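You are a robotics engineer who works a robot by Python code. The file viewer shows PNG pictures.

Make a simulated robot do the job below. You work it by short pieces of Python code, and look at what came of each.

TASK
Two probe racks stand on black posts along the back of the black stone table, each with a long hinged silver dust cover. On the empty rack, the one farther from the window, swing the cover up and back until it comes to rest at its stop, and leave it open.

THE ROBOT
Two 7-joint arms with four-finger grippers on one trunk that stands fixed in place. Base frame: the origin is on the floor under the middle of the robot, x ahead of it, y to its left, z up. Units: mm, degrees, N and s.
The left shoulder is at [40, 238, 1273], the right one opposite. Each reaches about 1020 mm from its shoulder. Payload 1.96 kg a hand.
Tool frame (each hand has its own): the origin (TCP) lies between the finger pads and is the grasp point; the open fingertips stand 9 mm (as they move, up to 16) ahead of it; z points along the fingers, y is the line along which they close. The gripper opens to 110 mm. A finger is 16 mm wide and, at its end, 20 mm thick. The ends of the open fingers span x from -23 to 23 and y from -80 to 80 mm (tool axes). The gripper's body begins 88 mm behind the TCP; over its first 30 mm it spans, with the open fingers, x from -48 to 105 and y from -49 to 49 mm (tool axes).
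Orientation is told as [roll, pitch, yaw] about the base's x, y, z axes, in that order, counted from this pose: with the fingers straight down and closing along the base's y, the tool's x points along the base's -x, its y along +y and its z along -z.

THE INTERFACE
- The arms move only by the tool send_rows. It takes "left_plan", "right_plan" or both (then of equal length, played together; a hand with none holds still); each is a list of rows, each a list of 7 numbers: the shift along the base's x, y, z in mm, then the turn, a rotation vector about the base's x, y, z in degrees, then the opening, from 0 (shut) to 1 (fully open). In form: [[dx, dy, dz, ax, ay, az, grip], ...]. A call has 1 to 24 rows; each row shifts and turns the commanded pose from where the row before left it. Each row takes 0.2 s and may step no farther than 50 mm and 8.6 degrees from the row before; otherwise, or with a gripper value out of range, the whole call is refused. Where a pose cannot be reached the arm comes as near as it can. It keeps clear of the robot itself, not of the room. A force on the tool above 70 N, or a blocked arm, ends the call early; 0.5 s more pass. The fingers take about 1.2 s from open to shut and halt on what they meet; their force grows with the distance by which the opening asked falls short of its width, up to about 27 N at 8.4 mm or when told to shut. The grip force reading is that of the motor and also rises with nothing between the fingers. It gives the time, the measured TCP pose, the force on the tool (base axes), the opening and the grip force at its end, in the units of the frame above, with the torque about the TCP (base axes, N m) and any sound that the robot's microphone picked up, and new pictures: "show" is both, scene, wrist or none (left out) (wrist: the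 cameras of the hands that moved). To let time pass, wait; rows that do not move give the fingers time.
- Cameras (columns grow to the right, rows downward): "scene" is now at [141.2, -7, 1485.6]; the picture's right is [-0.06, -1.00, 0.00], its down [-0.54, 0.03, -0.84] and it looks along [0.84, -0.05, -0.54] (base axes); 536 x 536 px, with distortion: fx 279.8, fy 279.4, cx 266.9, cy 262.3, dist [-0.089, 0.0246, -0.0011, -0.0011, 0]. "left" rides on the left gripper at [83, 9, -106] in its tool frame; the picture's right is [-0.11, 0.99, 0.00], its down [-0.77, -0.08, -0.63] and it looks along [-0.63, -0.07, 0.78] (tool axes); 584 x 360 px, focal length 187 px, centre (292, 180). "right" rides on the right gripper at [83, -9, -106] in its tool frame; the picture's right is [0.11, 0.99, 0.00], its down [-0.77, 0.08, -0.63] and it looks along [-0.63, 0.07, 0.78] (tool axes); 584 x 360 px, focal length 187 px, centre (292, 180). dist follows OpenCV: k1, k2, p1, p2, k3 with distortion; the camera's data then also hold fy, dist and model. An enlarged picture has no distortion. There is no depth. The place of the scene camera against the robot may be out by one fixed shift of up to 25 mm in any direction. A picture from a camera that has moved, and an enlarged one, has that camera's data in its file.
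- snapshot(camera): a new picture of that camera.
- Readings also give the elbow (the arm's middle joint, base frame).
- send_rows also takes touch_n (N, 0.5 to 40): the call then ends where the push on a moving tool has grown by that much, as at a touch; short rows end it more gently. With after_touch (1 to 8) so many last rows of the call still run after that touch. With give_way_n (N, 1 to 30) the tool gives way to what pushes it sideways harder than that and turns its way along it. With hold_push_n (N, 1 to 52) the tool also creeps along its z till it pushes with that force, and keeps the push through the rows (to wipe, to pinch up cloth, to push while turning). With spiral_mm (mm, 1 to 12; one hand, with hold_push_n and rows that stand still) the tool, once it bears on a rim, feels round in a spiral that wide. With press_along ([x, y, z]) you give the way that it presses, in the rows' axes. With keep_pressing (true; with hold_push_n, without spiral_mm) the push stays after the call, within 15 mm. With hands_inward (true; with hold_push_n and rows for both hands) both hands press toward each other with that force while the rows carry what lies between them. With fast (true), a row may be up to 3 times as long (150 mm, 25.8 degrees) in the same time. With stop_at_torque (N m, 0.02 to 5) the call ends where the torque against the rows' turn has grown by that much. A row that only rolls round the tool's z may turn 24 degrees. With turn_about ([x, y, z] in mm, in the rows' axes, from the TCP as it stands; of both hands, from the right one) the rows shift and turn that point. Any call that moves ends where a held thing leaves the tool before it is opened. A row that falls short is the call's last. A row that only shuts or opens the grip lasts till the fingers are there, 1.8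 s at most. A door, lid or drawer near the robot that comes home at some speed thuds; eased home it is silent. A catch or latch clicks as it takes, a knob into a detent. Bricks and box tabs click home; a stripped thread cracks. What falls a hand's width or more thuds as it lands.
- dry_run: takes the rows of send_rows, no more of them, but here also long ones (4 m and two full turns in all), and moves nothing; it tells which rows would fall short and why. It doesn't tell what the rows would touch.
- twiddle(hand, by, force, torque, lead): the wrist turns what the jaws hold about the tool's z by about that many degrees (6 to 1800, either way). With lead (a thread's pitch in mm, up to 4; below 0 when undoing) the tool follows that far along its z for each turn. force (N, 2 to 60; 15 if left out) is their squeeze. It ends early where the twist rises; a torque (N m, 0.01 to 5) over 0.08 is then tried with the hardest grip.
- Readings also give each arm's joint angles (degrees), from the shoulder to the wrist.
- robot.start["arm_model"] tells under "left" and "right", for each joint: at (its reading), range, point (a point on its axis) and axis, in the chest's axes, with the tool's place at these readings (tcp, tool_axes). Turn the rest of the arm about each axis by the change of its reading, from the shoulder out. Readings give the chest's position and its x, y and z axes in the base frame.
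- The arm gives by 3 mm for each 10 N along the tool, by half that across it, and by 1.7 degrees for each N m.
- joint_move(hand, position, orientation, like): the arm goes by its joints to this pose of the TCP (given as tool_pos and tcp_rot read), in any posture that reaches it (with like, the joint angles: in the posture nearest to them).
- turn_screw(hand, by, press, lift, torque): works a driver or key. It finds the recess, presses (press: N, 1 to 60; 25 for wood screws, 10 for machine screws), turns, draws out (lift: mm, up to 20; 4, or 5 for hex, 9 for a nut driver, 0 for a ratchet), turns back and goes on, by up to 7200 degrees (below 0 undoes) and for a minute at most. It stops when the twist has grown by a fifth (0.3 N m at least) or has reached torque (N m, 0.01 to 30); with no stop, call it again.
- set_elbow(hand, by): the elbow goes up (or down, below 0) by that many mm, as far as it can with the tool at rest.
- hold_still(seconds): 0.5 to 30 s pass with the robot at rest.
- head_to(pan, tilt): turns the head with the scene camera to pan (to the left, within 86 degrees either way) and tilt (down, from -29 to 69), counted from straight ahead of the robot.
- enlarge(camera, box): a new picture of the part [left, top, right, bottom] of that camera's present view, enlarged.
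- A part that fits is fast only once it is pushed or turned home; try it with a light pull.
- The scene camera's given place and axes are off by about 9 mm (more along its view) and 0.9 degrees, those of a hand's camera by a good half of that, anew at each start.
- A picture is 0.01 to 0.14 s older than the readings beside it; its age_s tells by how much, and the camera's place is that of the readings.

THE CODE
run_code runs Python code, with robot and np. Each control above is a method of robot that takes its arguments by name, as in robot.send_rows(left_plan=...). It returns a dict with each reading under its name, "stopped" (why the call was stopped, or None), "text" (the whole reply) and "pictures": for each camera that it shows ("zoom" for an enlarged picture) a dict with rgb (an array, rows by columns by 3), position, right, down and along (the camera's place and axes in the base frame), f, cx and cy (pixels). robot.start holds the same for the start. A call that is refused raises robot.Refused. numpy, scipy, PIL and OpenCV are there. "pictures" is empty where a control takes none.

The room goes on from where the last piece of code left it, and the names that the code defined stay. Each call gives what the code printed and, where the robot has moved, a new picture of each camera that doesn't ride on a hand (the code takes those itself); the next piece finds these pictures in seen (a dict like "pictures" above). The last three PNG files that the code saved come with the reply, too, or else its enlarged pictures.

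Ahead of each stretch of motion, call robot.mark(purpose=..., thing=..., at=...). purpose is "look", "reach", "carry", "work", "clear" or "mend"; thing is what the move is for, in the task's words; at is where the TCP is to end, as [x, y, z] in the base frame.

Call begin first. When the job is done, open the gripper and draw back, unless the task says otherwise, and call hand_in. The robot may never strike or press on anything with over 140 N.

Request:
begin()

```text
The code runs in /workdir/runs/start0.
t: 0.0
left_tool_pos: [480.5, 216.8, 1249.1]
left_tcp_rot: [-0.1, 0.0, 0.2]
left_force: [0.0, 0.0, 0.9]
left_ft_torque: [-0.03, 0.02, 0.0]
left_grip_width: 110.0
left_finger_force: 0.1
left_joint angles: [113.4, 45.1, -88.1, 114.8, -109.9, 123.5, -150.8]
left_elbow: [345.8, 527.1, 1407.2]
right_tool_pos: [731.1, -239.2, 1171.4]
right_tcp_rot: [0.0, 0.0, 0.0]
right_force: [0.1, -0.7, 0.2]
right_ft_torque: [0.02, 0.01, 0.02]
right_grip_width: 110.1
right_finger_force: 0.0
right_joint angles: [98.5, 27.9, -86.0, 64.6, 137.3, -125.1, 81.2]
right_elbow: [441.7, -417.0, 1333.4]
chest position: [-0.3, -0.5, 1273.3]
chest axes: [[1.0, 0.0, 0.0], [0.0, 1.0, 0.0], [0.0, 0.0, 1.0]]
head pan, tilt: [-3.3, 32.6]
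at 0 s; pictures: scene
```

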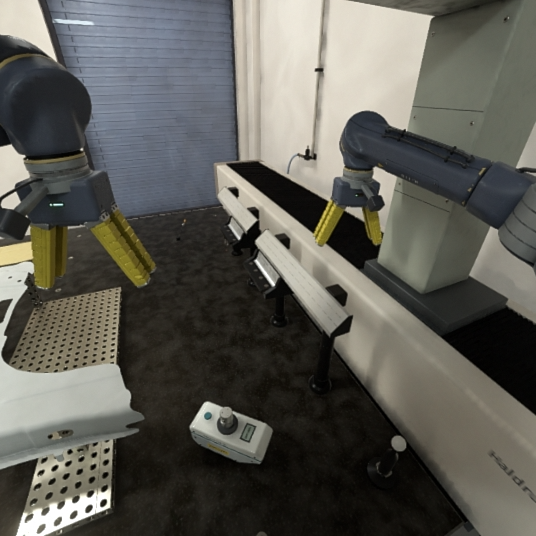

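```python
from PIL import Image
import json
def save(p,name,scale=1):
    im=Image.fromarray(p['rgb'])
    if scale!=1: im=im.resize((int(im.width*scale),int(im.height*scale)),Image.LANCZOS)
    im.save(name)
def info(p):
    return {k:v for k,v in p.items() if k!='rgb'}
print(robot.start.keys())
s0=robot.start['pictures']['scene']
print(info(s0))
z1=robot.enlarge(camera='scene',box=[200,170,400,410])['pictures']['zoom']
print(info(z1), z1['rgb'].shape)
save(z1,'a.png',1.5)
r0=robot.snapshot(camera='right')['pictures']['right']
l0=robot.snapshot(camera='left')['pictures']['left']
save(r0,'b.png',2);save(l0,'c.png',2)
print(info(r0));print(info(l0))
print(robot.start['arm_model'])
```

```text
dict_keys(['stopped', 'text', 't', 'left_tool_pos', 'left_tcp_rot', 'left_force', 'left_ft_torque', 'left_grip_width', 'left_finger_force', 'left_joint angles', 'left_elbow', 'right_tool_pos', 'right_tcp_rot', 'right_force', 'right_ft_torque', 'right_grip_width', 'right_finger_force', 'right_joint angles', 'right_elbow', 'chest position', 'chest axes', 'head pan, tilt', 'pictures', 'arm_model'])
{'position': array([ 141.2,   -7. , 1485.6]), 'right': array([-0.0579, -0.9983,  0.    ]), 'down': array([-0.5372,  0.0312, -0.8429]), 'along': array([ 0.8415, -0.0488, -0.5381]), 'f': 279.8, 'cx': 266.9, 'cy': 262.3, 'fy': 279.4, 'dist': array([-0.089 ,  0.0246, -0.0011, -0.0011,  0.    ]), 'model': 'radial', 'age_s': 0.096}
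{'position': array([ 141.2,   -7. , 1485.6]), 'right': array([-0.0579, -0.9983,  0.    ]), 'down': array([-0.5372,  0.0312, -0.8429]), 'along': array([ 0.8415, -0.0488, -0.5381]), 'f': 600.0, 'cx': 192.1, 'cy': 203.7, 'age_s': 0.096} (536, 536, 3)
{'position': array([ 648.1, -246.7, 1278.6]), 'right': array([-1.059e-01,  9.944e-01,  5.000e-04]), 'down': array([0.7722, 0.0819, 0.63  ]), 'along': array([ 0.6264,  0.0671, -0.7766]), 'f': 187.2, 'cx': 292.0, 'cy': 180.0, 'age_s': 0.116}
{'position': array([ 398.9,  227.4, 1354.2]), 'right': array([ 0.104 ,  0.9946, -0.0012]), 'down': array([ 0.7725, -0.08  ,  0.63  ]), 'along': array([ 0.6265, -0.0664, -0.7765]), 'f': 187.2, 'cx': 292.0, 'cy': 180.0, 'age_s': 0.099}
{'left': {'at': [113.37, 45.1, -88.1, 114.84, -109.9, 123.46, -150.82], 'range': [[-66.0, 170.0], [-23.0, 147.0], [-147.0, 147.0], [2.0, 144.0], [-164.0, 164.0], [-164.0, 164.0], [-172.0, 172.0]], 'point': [[40.0, 161.1, 0.0], [40.0, 238.3, 0.0], [126.0, 332.4, 37.2], [347.8, 528.4, 134.2], [409.7, 436.8, 165.0], [481.1, 217.8, 203.6], [481.1, 217.7, 148.6]], 'axis': [[0.0, -1.0, 0.0], [-0.3967, 0.0, 0.918], [-0.648, -0.7084, -0.28], [0.418, -0.0234, -0.9081], [-0.3057, 0.9377, -0.1649], [0.4204, 0.7581, 0.4986], [0.0005, 0.0018, 1.0]], 'slides': [False, False, False, False, False, False, False], 'tcp': [481.0, 217.4, -24.3], 'tool_axes': [[-1.0, -0.0027, 0.0005], [-0.0027, 1.0, -0.0018], [-0.0005, -0.0018, -1.0]]}, 'right': {'at': [98.47, 27.95, -85.95, 64.62, 137.28, -125.07, 81.18], 'range': [[-66.0, 170.0], [-23.0, 147.0], [-147.0, 147.0], [2.0, 144.0], [-164.0, 164.0], [-164.0, 164.0], [-172.0, 172.0]], 'point': [[40.0, -161.1, 0.0], [40.0, -238.3, 0.0], [156.0, -300.5, 17.3], [441.6, -416.6, 62.2], [547.3, -377.6, 84.0], [730.2, -238.6, 126.3], [730.2, -238.6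, 71.3]], 'axis': [[0.0, -1.0, 0.0], [0.1473, 0.0, -0.9891], [0.8737, -0.4687, 0.1301], [-0.1797, -0.0624, 0.9817], [0.7829, 0.5953, 0.1811], [0.8558, -0.1332, -0.4998], [0.0004, 0.0001, -1.0]], 'slides': [False, False, False, False, False, False, False], 'tcp': [730.3, -238.6, -101.6], 'tool_axes': [[-1.0, 0.0006, -0.0004], [0.0006, 1.0, 0.0001], [0.0004, 0.0001, -1.0]]}}
at 0 s; pictures: a.png, b.png, c.png
```

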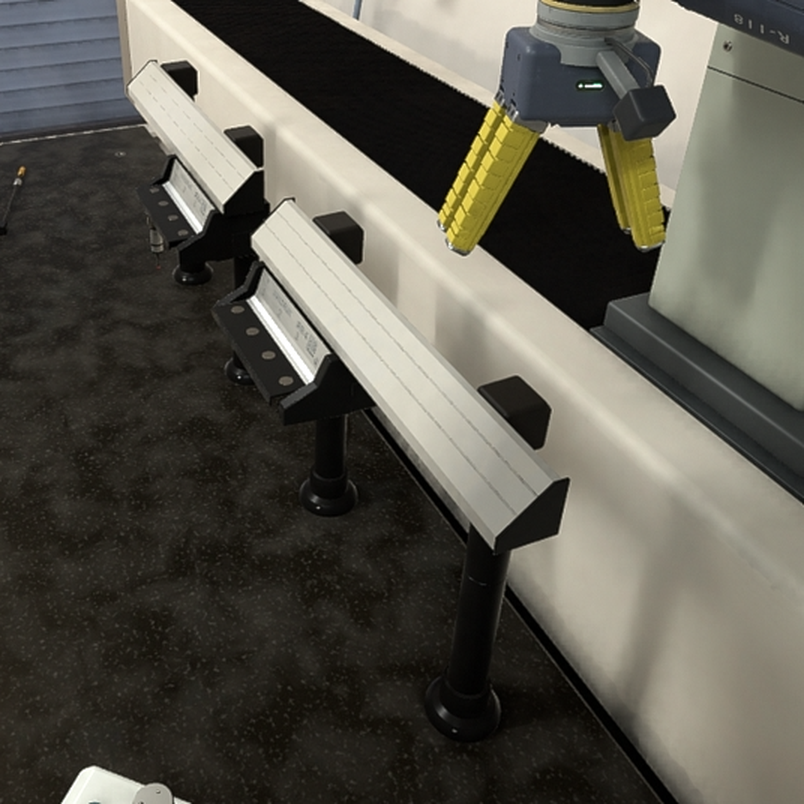

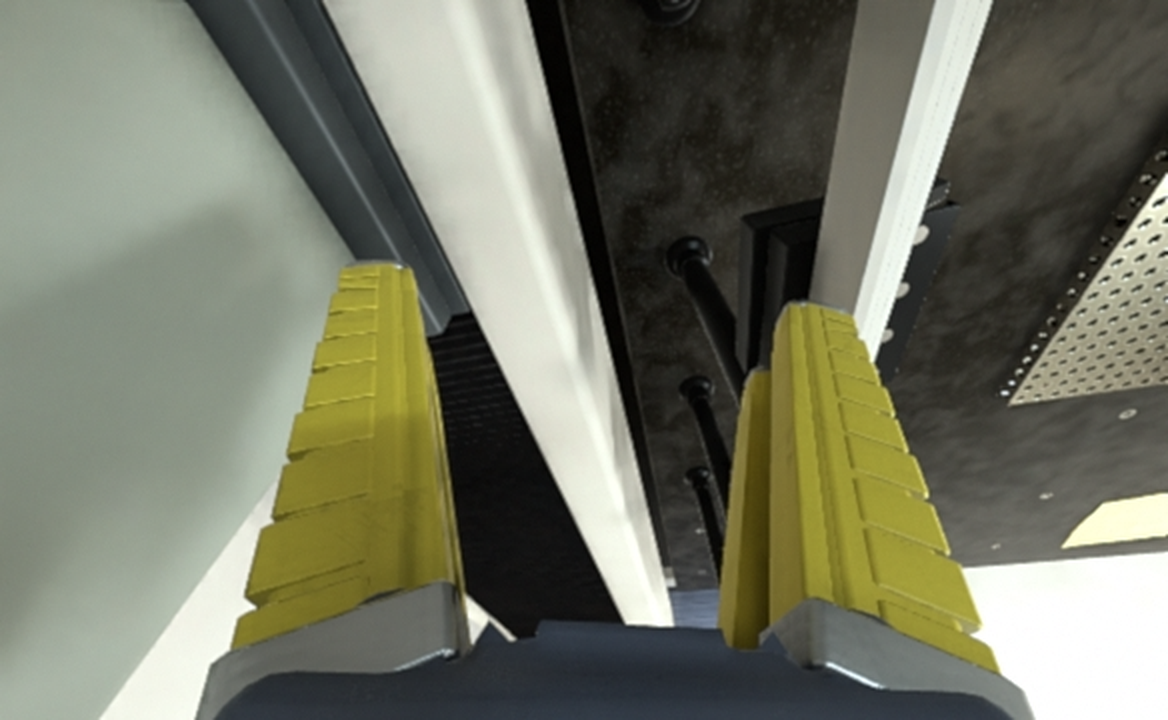

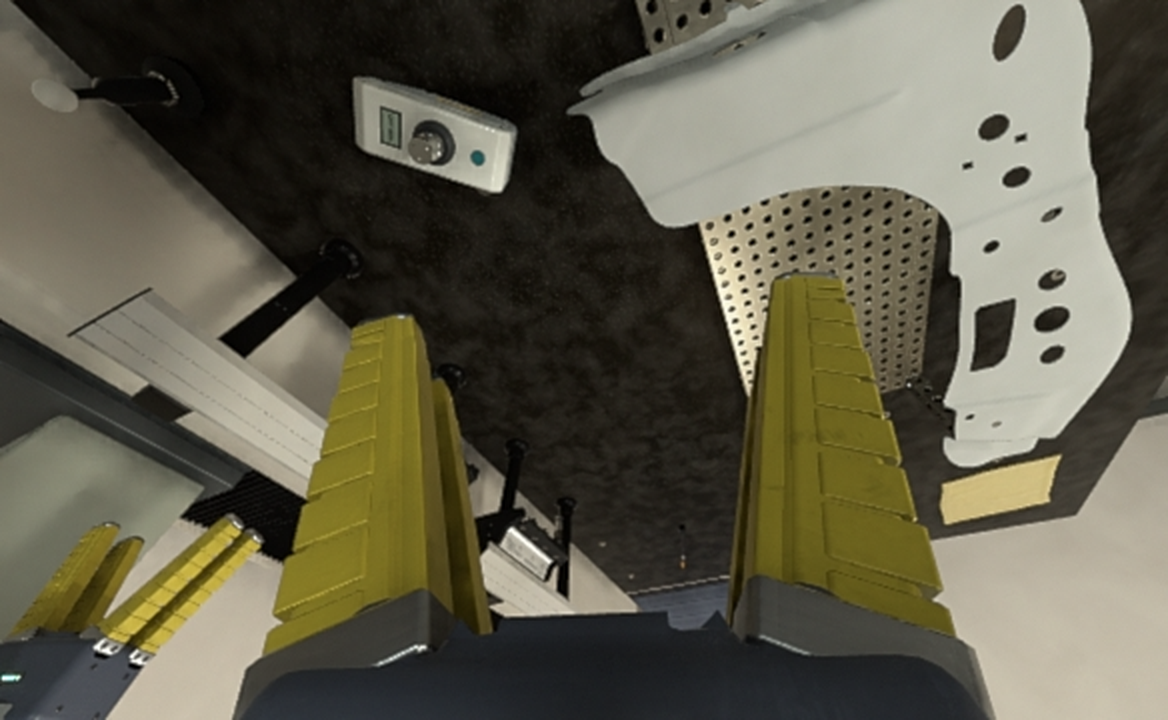

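```python
z2=robot.enlarge(camera='scene',box=[290,265,380,355])['pictures']['zoom']
z3=robot.enlarge(camera='scene',box=[235,215,325,305])['pictures']['zoom']
z4=robot.enlarge(camera='scene',box=[195,175,285,265])['pictures']['zoom']
save(z2,'a.png',2);save(z3,'b.png',2);save(z4,'c.png',2)
for z in (z2,z3,z4): print(info(z))
```

```text
{'position': array([ 141.2,   -7. , 1485.6]), 'right': array([-0.0579, -0.9983,  0.    ]), 'down': array([-0.5372,  0.0312, -0.8429]), 'along': array([ 0.8415, -0.0488, -0.5381]), 'f': 1612.9, 'cx': -133.5, 'cy': -14.6, 'age_s': 0.096}
{'position': array([ 141.2,   -7. , 1485.6]), 'right': array([-0.0579, -0.9983,  0.    ]), 'down': array([-0.5372,  0.0312, -0.8429]), 'along': array([ 0.8415, -0.0488, -0.5381]), 'f': 1654.5, 'cx': 189.4, 'cy': 281.5, 'age_s': 0.096}
{'position': array([ 141.2,   -7. , 1485.6]), 'right': array([-0.0579, -0.9983,  0.    ]), 'down': array([-0.5372,  0.0312, -0.8429]), 'along': array([ 0.8415, -0.0488, -0.5381]), 'f': 1644.7, 'cx': 428.2, 'cy': 520.0, 'age_s': 0.096}
at 0 s; pictures: a.png, b.png, c.png
```

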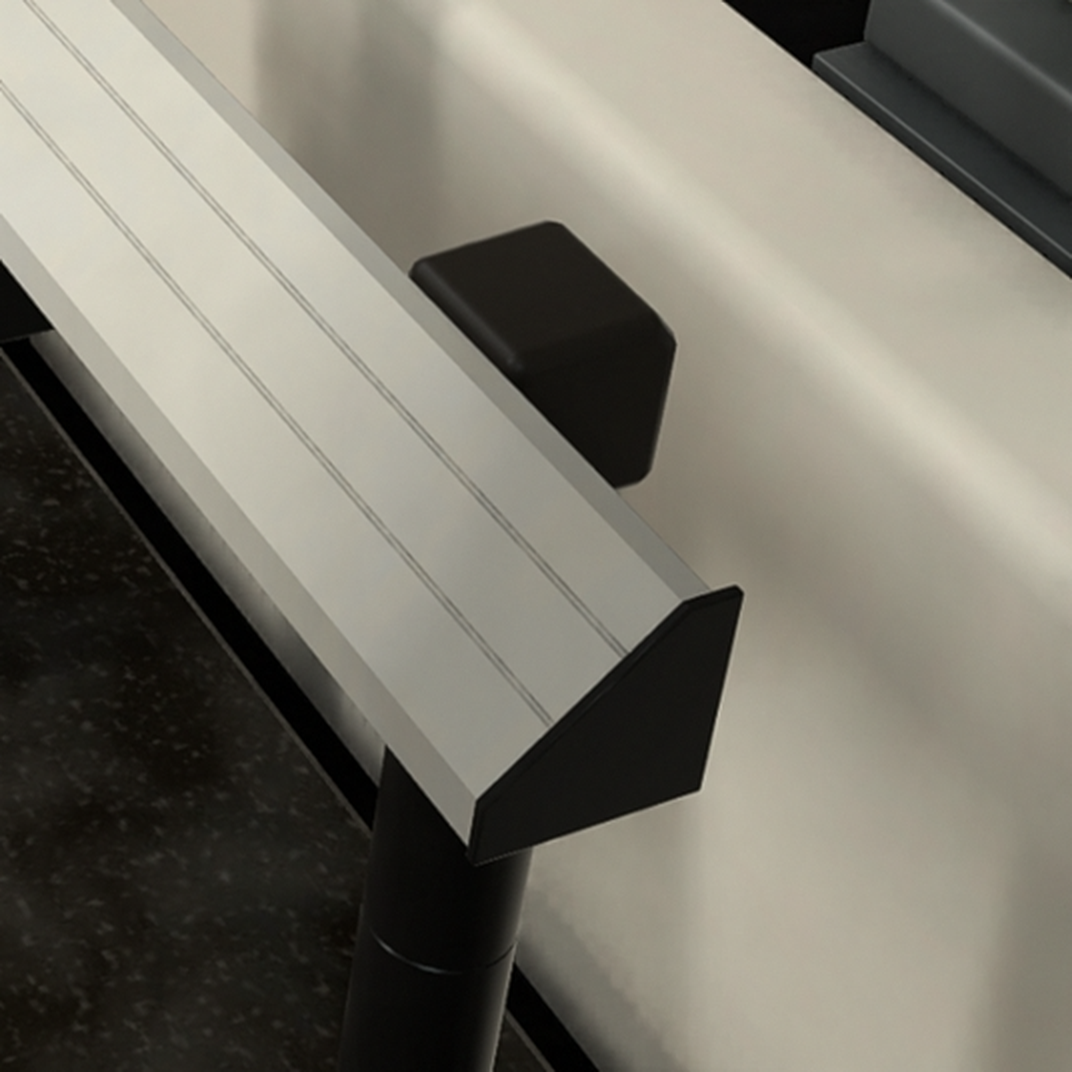

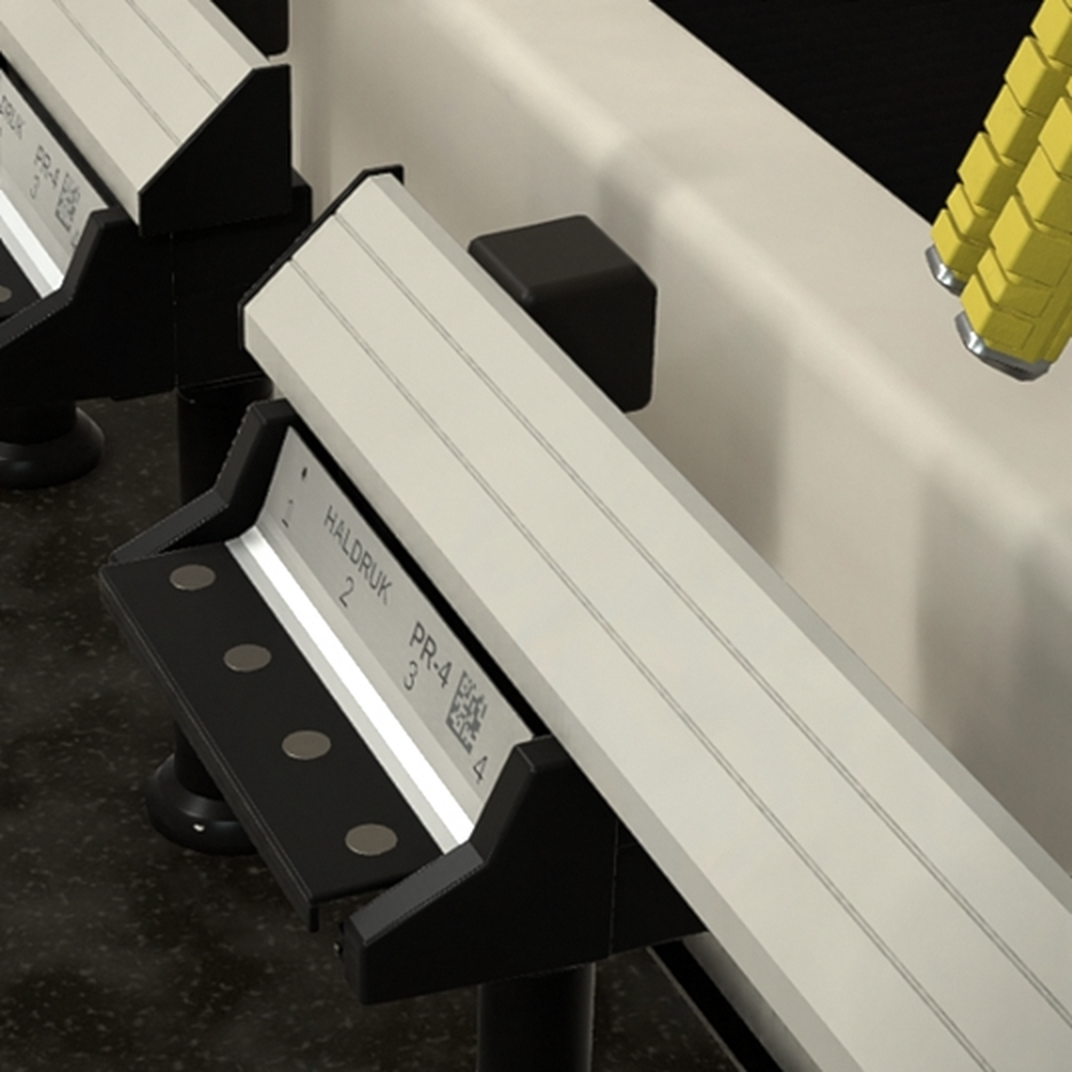

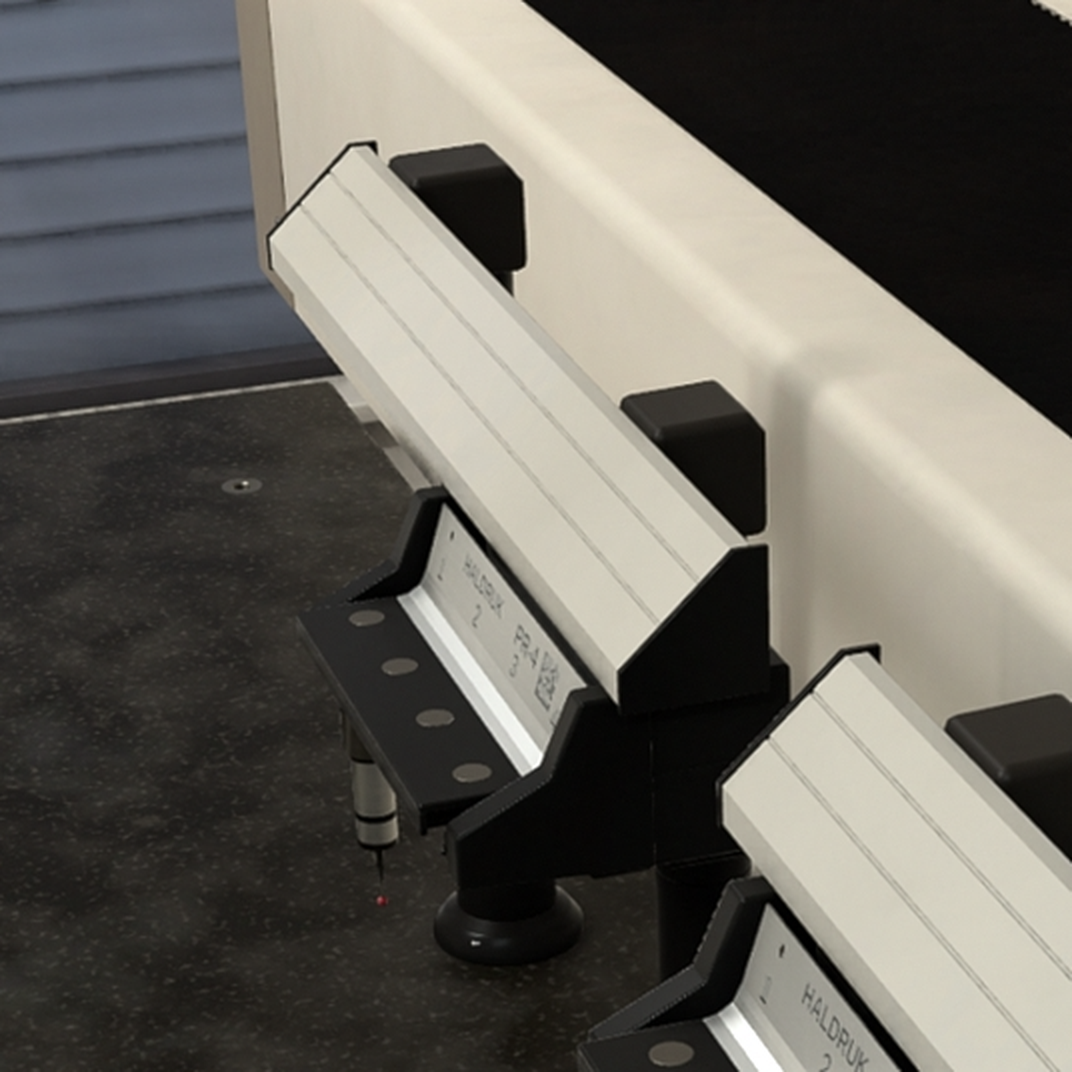

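```python
zl=robot.enlarge(camera='left',box=[20,100,200,260])['pictures']['zoom']
zr=robot.enlarge(camera='right',box=[310,0,510,200])['pictures']['zoom']
print(info(zl),zl['rgb'].shape);print(info(zr),zr['rgb'].shape)
def gam(p,g=0.6):
    q=dict(p); q['rgb']=(255*(p['rgb']/255.)**g).astype(np.uint8); return q
save(gam(zl),'a.png',2);save(gam(zr),'b.png',2); save(gam(z1,0.5),'c.png',2)
```

```text
{'position': array([ 398.9,  227.4, 1354.2]), 'right': array([ 0.104 ,  0.9946, -0.0012]), 'down': array([ 0.7725, -0.08  ,  0.63  ]), 'along': array([ 0.6265, -0.0664, -0.7765]), 'f': 421.3, 'cx': 657.0, 'cy': 180.0, 'age_s': 0.099} (360, 584, 3)
{'position': array([ 648.1, -246.7, 1278.6]), 'right': array([-1.059e-01,  9.944e-01,  5.000e-04]), 'down': array([0.7722, 0.0819, 0.63  ]), 'along': array([ 0.6264,  0.0671, -0.7766]), 'f': 337.0, 'cx': 79.6, 'cy': 324.0, 'age_s': 0.116} (360, 584, 3)
at 0 s; pictures: a.png, b.png, c.png
```

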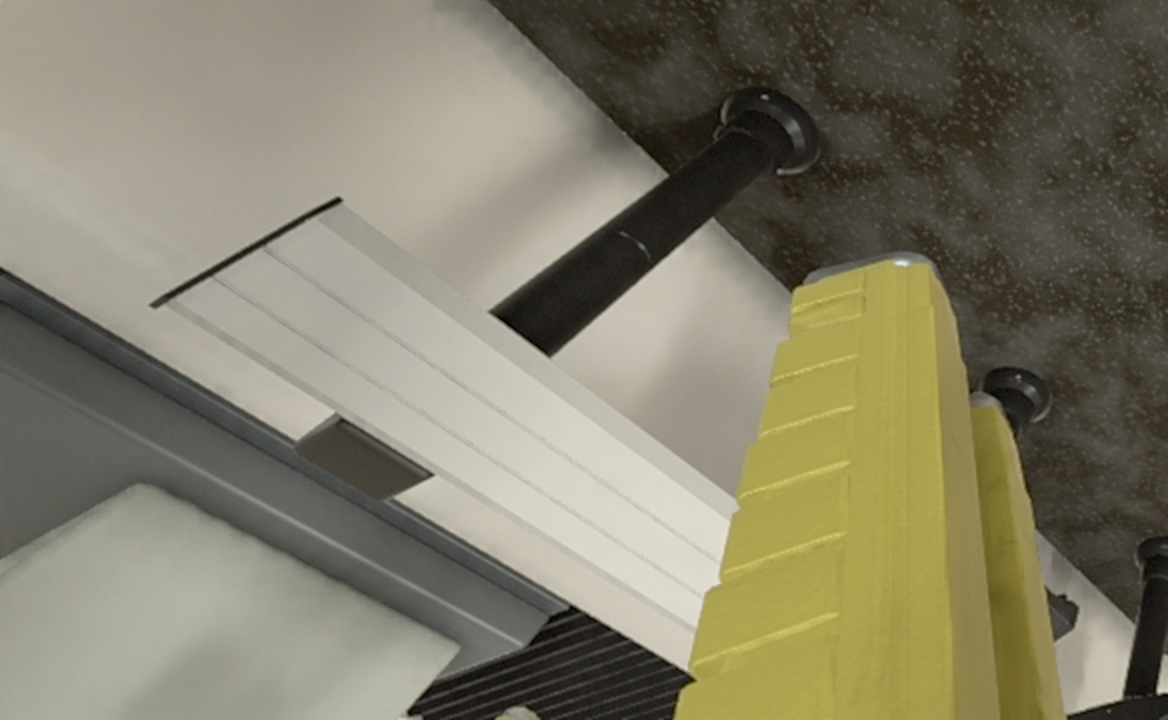

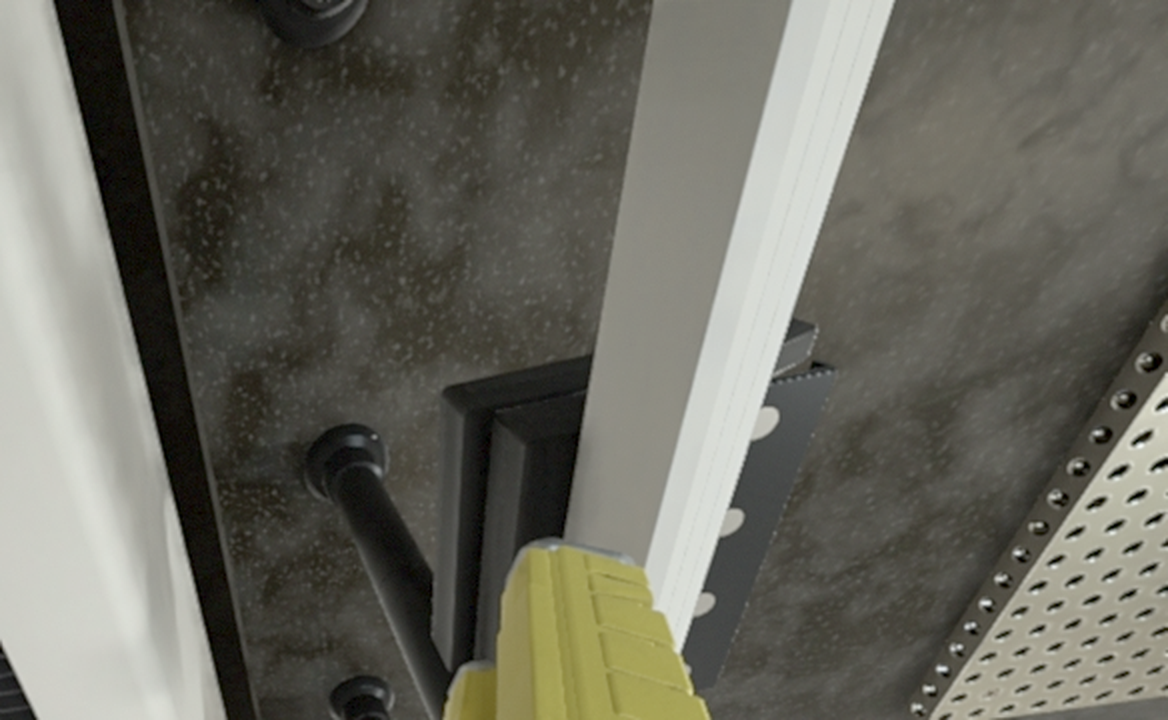

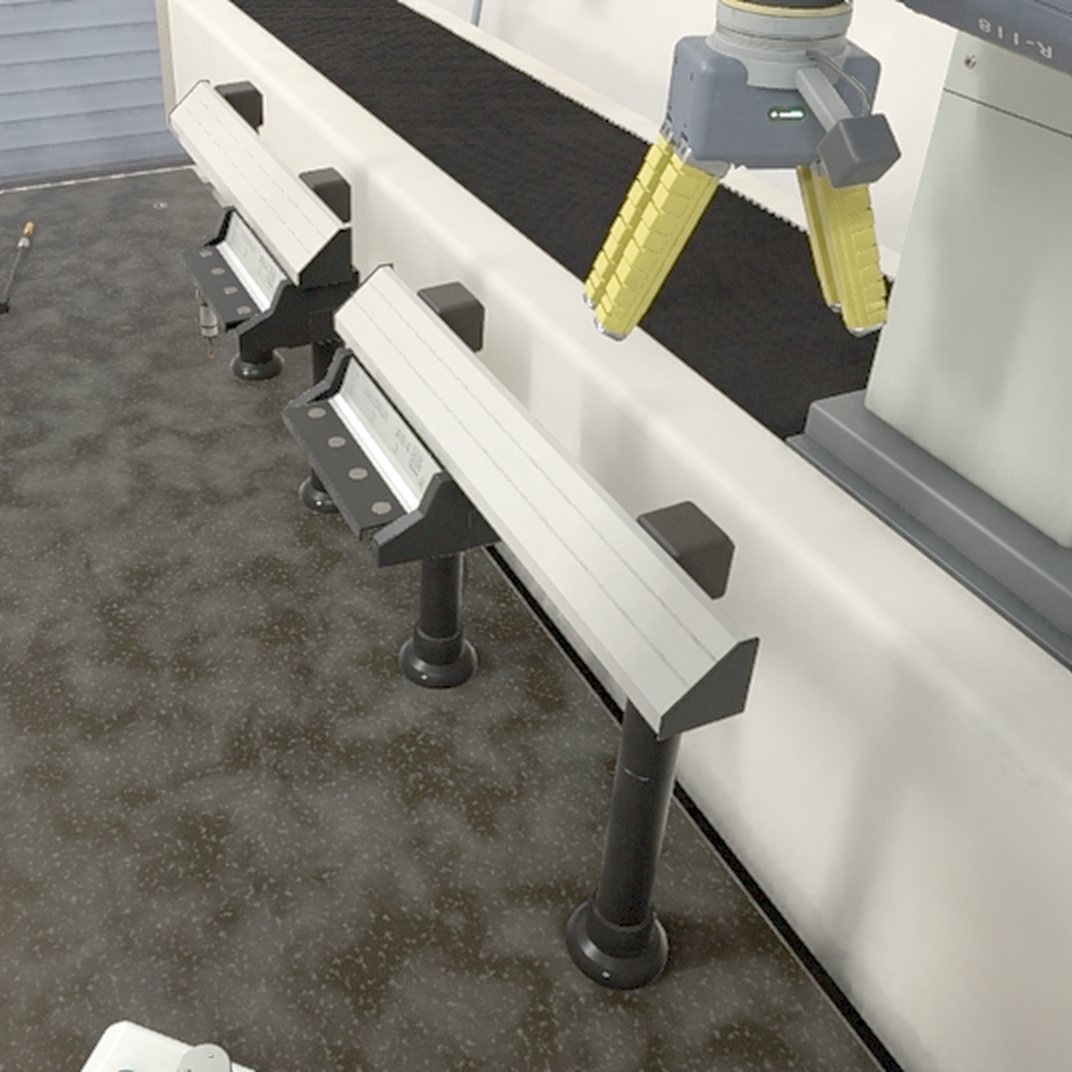

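```python
import cv2
def ray(p,u,v,s=1):
    u=(u+0.5)/s-0.5;v=(v+0.5)/s-0.5
    if 'dist' in p:
        K=np.array([[p['f'],0,p['cx']],[0,p['fy'],p['cy']],[0,0,1]])
        x,y=cv2.undistortPoints(np.array([[[u,v]]],float),K,p['dist'])[0,0]
    else:
        x=(u-p['cx'])/p['f'];y=(v-p['cy'])/p['f']
    d=x*p['right']+y*p['down']+p['along']
    return np.array(p['position'],float),d/np.linalg.norm(d)
def tri(*rs):
    A=np.zeros((3,3));b=np.zeros(3)
    for o,d in rs:
        M=np.eye(3)-np.outer(d,d);A+=M;b+=M@o
    X=np.linalg.solve(A,b)
    return X.round(1),[round(float(np.linalg.norm(np.cross(X-o,d))),1) for o,d in rs]
def proj(p,X,s=1):
    d=np.array(X,float)-p['position']
    x=d@p['right']/(d@p['along']);y=d@p['down']/(d@p['along'])
    if 'dist' in p:
        k1,k2,p1,p2,k3=p['dist'];r2=x*x+y*y;g=1+k1*r2+k2*r2*r2
        x,y=x*g+2*p1*x*y+p2*(r2+2*x*x),y*g+p1*(r2+2*y*y)+2*p2*x*y
        return np.array([(x*p['f']+p['cx']+.5)*s-.5,(y*p['fy']+p['cy']+.5)*s-.5])
    return np.array([(x*p['f']+p['cx']+.5)*s-.5,(y*p['f']+p['cy']+.5)*s-.5])
def onz(r,z):
    o,d=r;return (o+d*(z-o[2])/d[2]).round(1)
print('near foot',tri(ray(z1,617,943,2),ray(zl,768,130,2)))
print('far foot',tri(ray(z1,438,660,2),ray(zl,1015,393,2),ray(zr,346,461,2)))
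print('far foot',tri(ray(z1,438,660,2),ray(zr,346,461,2)),tri(ray(zl,1015,393,2),ray(zr,346,461,2)))
print('cap FB',tri(ray(z2,474,863,2),ray(zl,340,199,2)))
print('cap TB',tri(ray(z2,741,588,2),ray(zl,151,306,2)))
print('cap FT',tri(ray(z2,474,798,2),ray(zl,320,214,2)))
print('cap TF',tri(ray(z2,684,600,2),ray(zl,173,298,2)))
print('line1',tri(ray(z2,551,722,2),ray(zl,267,247,2)))
print('line2',tri(ray(z2,622,654,2),ray(zl,214,277,2)))
print('dot4',tri(ray(z3,371,839,2),ray(zr,762,423,2)))
print('dot3',tri(ray(z3,306,745,2),ray(zr,729,522,2)))
print('dot2',tri(ray(z3,247,657,2),ray(zr,701,604,2)))
print('shelf corner',tri(ray(z3,312,903,2),ray(zr,835,370,2)))
print('block top front far',tri(ray(z2,412,268,2),ray(zl,433,475,2)))
print('block top front near',tri(ray(z2,520,370,2),ray(zl,337,418,2)))
print('block top back far',tri(ray(z2,553,222,2),ray(zl,383,499,2)))
print('block top back near',tri(ray(z2,660,318,2),ray(zl,296,452,2)))
```

```text
near foot (array([ 604.9, -186.9,  778. ]), [5.8, 5.8])
far foot (array([845.6, -86.2, 798.4]), [6.4, 9.4, 4.4])
far foot (array([838.4, -88.4, 801. ]), [2.2, 2.2]) (array([845.6, -83.7, 802.8]), [6.4, 6.4])
cap FB (array([ 511.5, -153.8, 1068.2]), [1.9, 1.9])
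cap TB (array([ 526.5, -196.6, 1112.6]), [0.6, 0.6])
cap FT (array([ 513.1, -152.4, 1079.9]), [0.3, 0.3])
cap TF (array([ 524.5, -186.4, 1112.3]), [0.5, 0.5])
line1 (array([ 518. , -165.1, 1092.4]), [0.7, 0.7])
line2 (array([ 521.5, -176.4, 1104.2]), [1.0, 1.0])
dot4 (array([ 709.2,  -37.2, 1053.8]), [1.7, 1.7])
dot3 (array([ 745.2,  -24.6, 1053.7]), [1.8, 1.8])
dot2 (array([ 781.1,  -12.4, 1053.7]), [1.9, 1.9])
shelf corner (array([ 690.9,  -23.6, 1051.7]), [1.9, 1.9])
block top front far (array([ 615.6, -162.7, 1112.5]), [1.1, 1.1])
block top front near (array([ 581.6, -173.9, 1114.3]), [0.3, 0.3])
block top back far (array([ 625.6, -192. , 1114.4]), [1.0, 1.0])
block top back near (array([ 595.6, -203.7, 1114.7]), [1.2, 1.2])
at 0 s; pictures: none, as the robot has not moved
```

```python
# direction from vanishing lines in scene camera
def plane(p,a,b,s=2):
    n=np.cross(ray(p,*a,s)[1],ray(p,*b,s)[1]);return n/np.linalg.norm(n)
TBn=onz(ray(z2,741,588,2),1112.6);TBf=onz(ray(z3,401,166,2),1112.6)
FBn=onz(ray(z2,474,863,2),1068);FBf=onz(ray(z3,241,346,2),1068)
print(TBn,TBf,FBn,FBf,onz(ray(z2,700,790,2),1068))
for a,b in((TBn,TBf),(FBn,FBf)):
    d=b-a;print(np.degrees(np.arctan2(d[1],d[0])),np.linalg.norm(d))
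th=np.radians(19.0);U=np.array([np.cos(th),np.sin(th),0]);W=np.array([np.sin(th),-np.cos(th),0]);Z=np.array([0,0,1.])
O=np.array([526.5,-196.6,1112.6])
def rk(X): 
    d=np.array(X)-O;return np.array([d@U,d@W,d@Z]).round(1)
def bs(s,w,z): return O+s*U+w*W+z*Z
def ons(r,s):
    o,d=r;return rk(o+d*(s-(o-O)@U)/(d@U))
def onw(r,w):
    o,d=r;return rk(o+d*(w-(o-O)@W)/(d@W))
for n,uv in dict(FB=(476,864),FT=(479,803),TF=(688,605),TB=(743,593),BB=(700,790)).items(): print(n,ons(ray(z2,*uv,2),0))
for X in ([615.6,-162.7,1112.5],[581.6,-173.9,1114.3],[625.6,-192,1114.4],[595.6,-203.7,1114.7],[604.9,-186.9,778],[838.4,-88.4,801],[709.2,-37.2,1053.8],[690.9,-23.6,1051.7]): print(rk(X))
print('right cam',rk(zr['position']))
for n,(a,b) in dict(BB=((652,0),(565,535)),TB=((790,0),(645,562)),TF=((828,0),(668,600)),FT=((893,0),(682,650))).items():
    for q in (a,b):
        print(n,rk(onz(ray(zr,*q,2),dict(BB=1069,TB=1111,TF=1111,FT=1080)[n])))
za=robot.enlarge(camera='right',box=[355,85,435,165])['pictures']['zoom']
zb=robot.enlarge(camera='scene',box=[315,280,360,340])['pictures']['zoom']
zc=robot.enlarge(camera='scene',box=[232,200,282,250])['pictures']['zoom']
save(gam(za,.45),'a.png',2);save(gam(zb,.45),'b.png',2);save(gam(zc,.45),'c.png',2)
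```

```text
[ 525.7 -196.2 1112.6] [ 914.5  -57.5 1112.6] [ 509.3 -152.9 1068. ] [ 901.9  -14.9 1068. ] [ 523.1 -195.8 1068. ]
19.63328358686705 412.799140018484
19.366717776763654 416.1475219198115
FB [  0.  -44.8 -47.8]
FT [  0.  -46.4 -32.5]
TF [  0.  -10.6  -0.8]
TB [ 0.   0.7 -2.2]
BB [  0.    1.1 -48.7]
[95.3 -3.  -0.1]
[59.5 -3.5  1.7]
[95.2 27.9  1.8]
[63.  29.2  2.1]
[  77.3   16.4 -334.6]
[ 330.1   -0.8 -311.6]
[224.6 -91.2 -58.8]
[ 211.8 -110.1  -60.9]
right cam [ 98.7  87.  166. ]
BB [106.2 -25.1 -43.6]
BB [246.2 -25.8 -43.6]
TB [110.2 -26.8  -1.6]
TB [231.3 -27.2  -1.6]
TF [111.7 -33.5  -1.6]
TF [247.3 -36.9  -1.6]
FT [117.3 -69.3 -32.6]
FT [301.  -70.6 -32.6]
at 0 s; pictures: a.png, b.png, c.png
```

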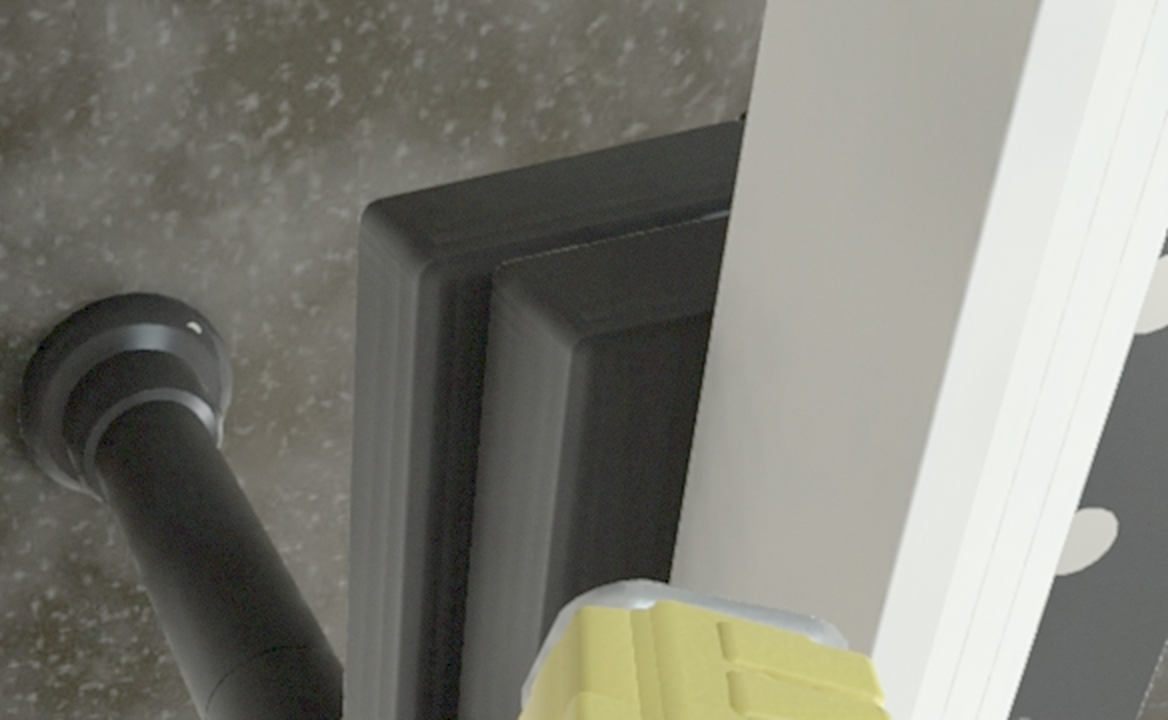

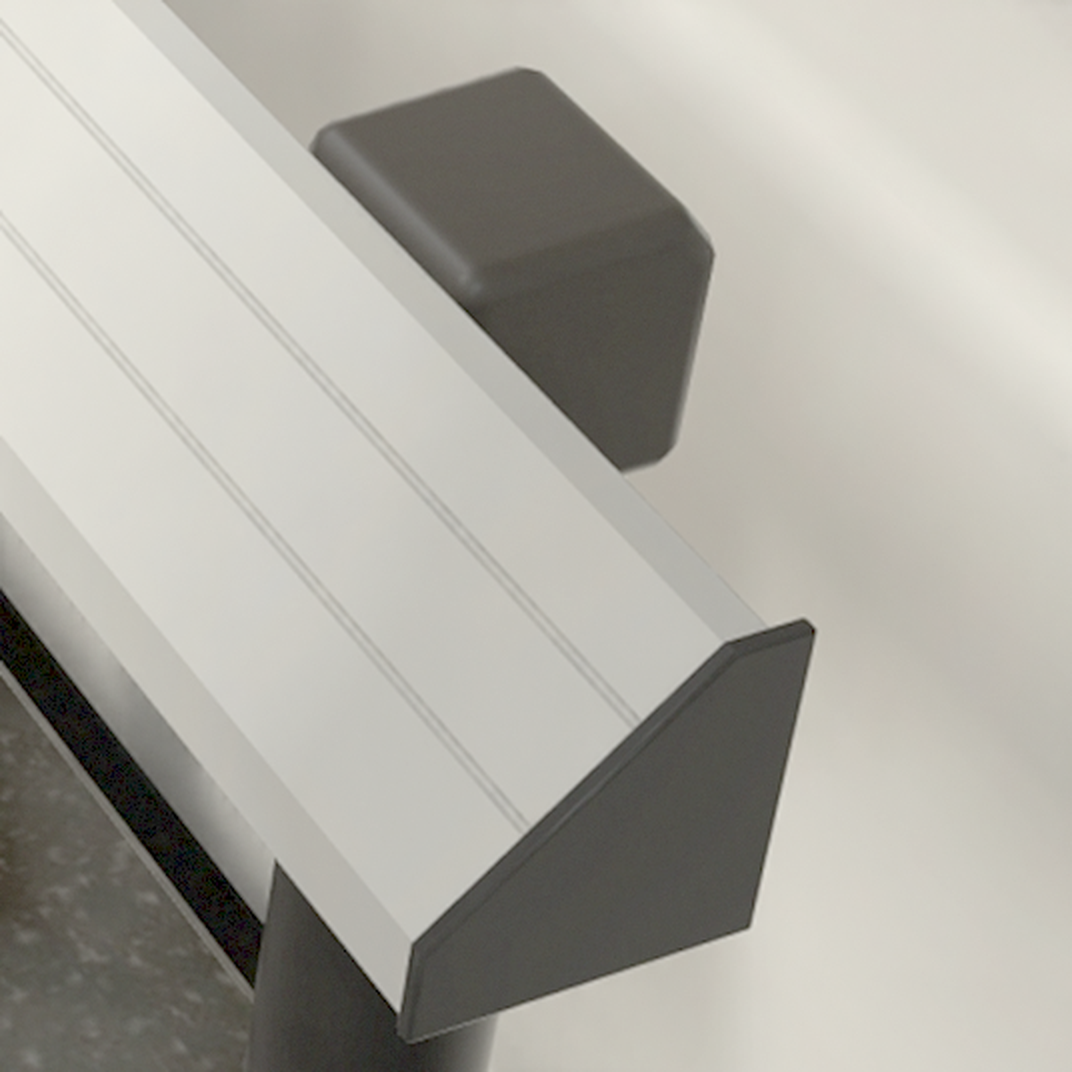

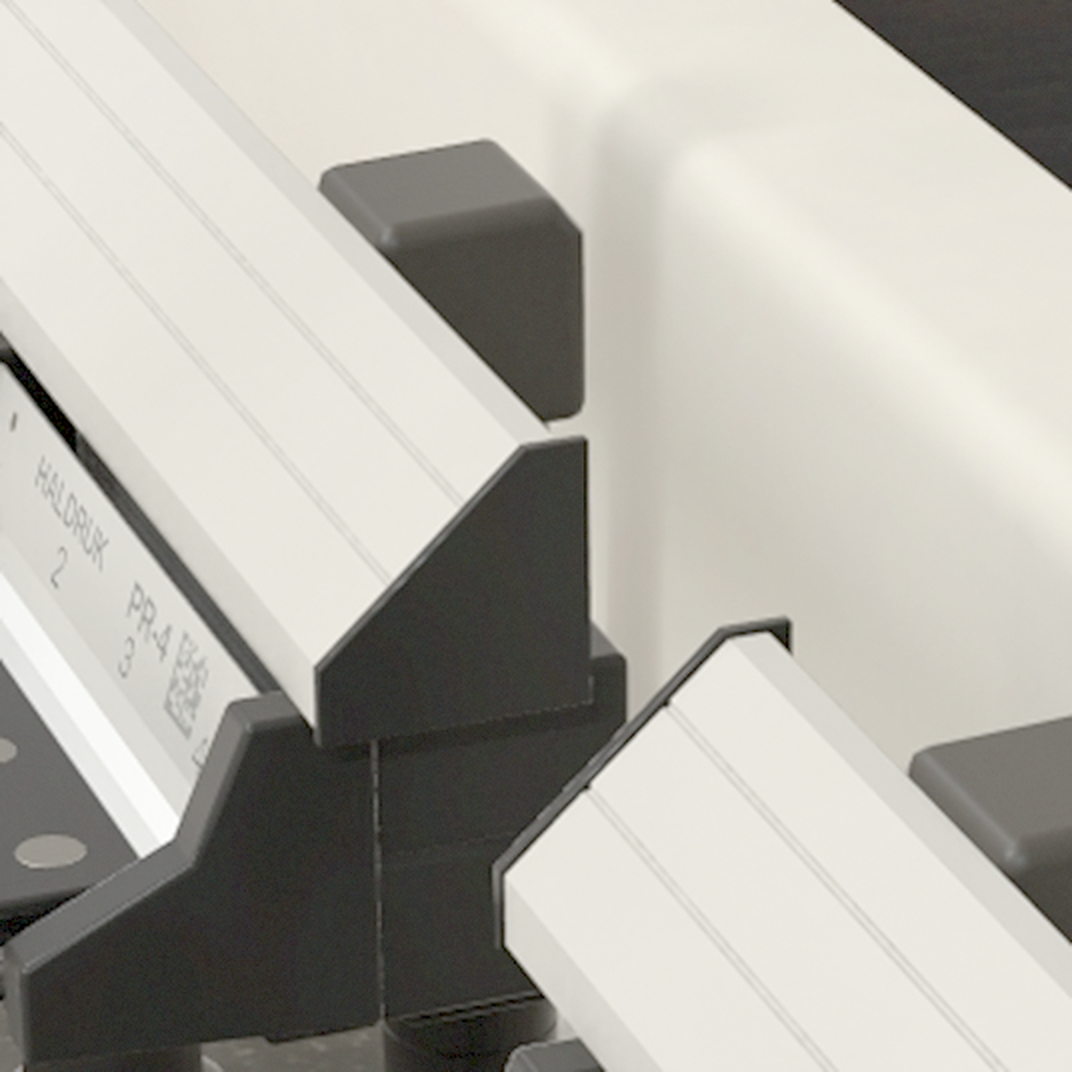

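```python
zf1=robot.enlarge(camera='scene',box=[300,170,400,270])['pictures']['zoom']
zf2=robot.enlarge(camera='scene',box=[20,170,170,320])['pictures']['zoom']
zf3=robot.enlarge(camera='left',box=[0,240,160,340])['pictures']['zoom']
save(zf1,'a.png',2);save(zf2,'b.png',2);save(zf3,'c.png',2)
from scipy.spatial.transform import Rotation as Rot
R0=np.diag([-1.,1,-1])
def toolR(rpy): return Rot.from_euler('xyz',rpy,degrees=True).as_matrix()@R0
for h,zz in (('right',zf1),('left',zf2),('right',zf3)):
    P=np.array(robot.start[h+'_tool_pos']);R=toolR(robot.start[h+'_tcp_rot'])
    print(h,[(x,y,proj(zz,P+R@[x,y,5],2).round()) for x in(-15,15) for y in(-68,68)])
```

```text
right [(-15, -68, array([756., 715.])), (-15, 68, array([198., 730.])), (15, -68, array([805., 774.])), (15, 68, array([227., 790.]))]
left [(-15, -68, array([947., 732.])), (-15, 68, array([337., 754.])), (15, -68, array([907., 811.])), (15, 68, array([257., 836.]))]
right [(-15, -68, array([429., 220.])), (-15, 68, array([858., 197.])), (15, -68, array([335., 170.])), (15, 68, array([783., 145.]))]
at 0 s; pictures: a.png, b.png, c.png
```

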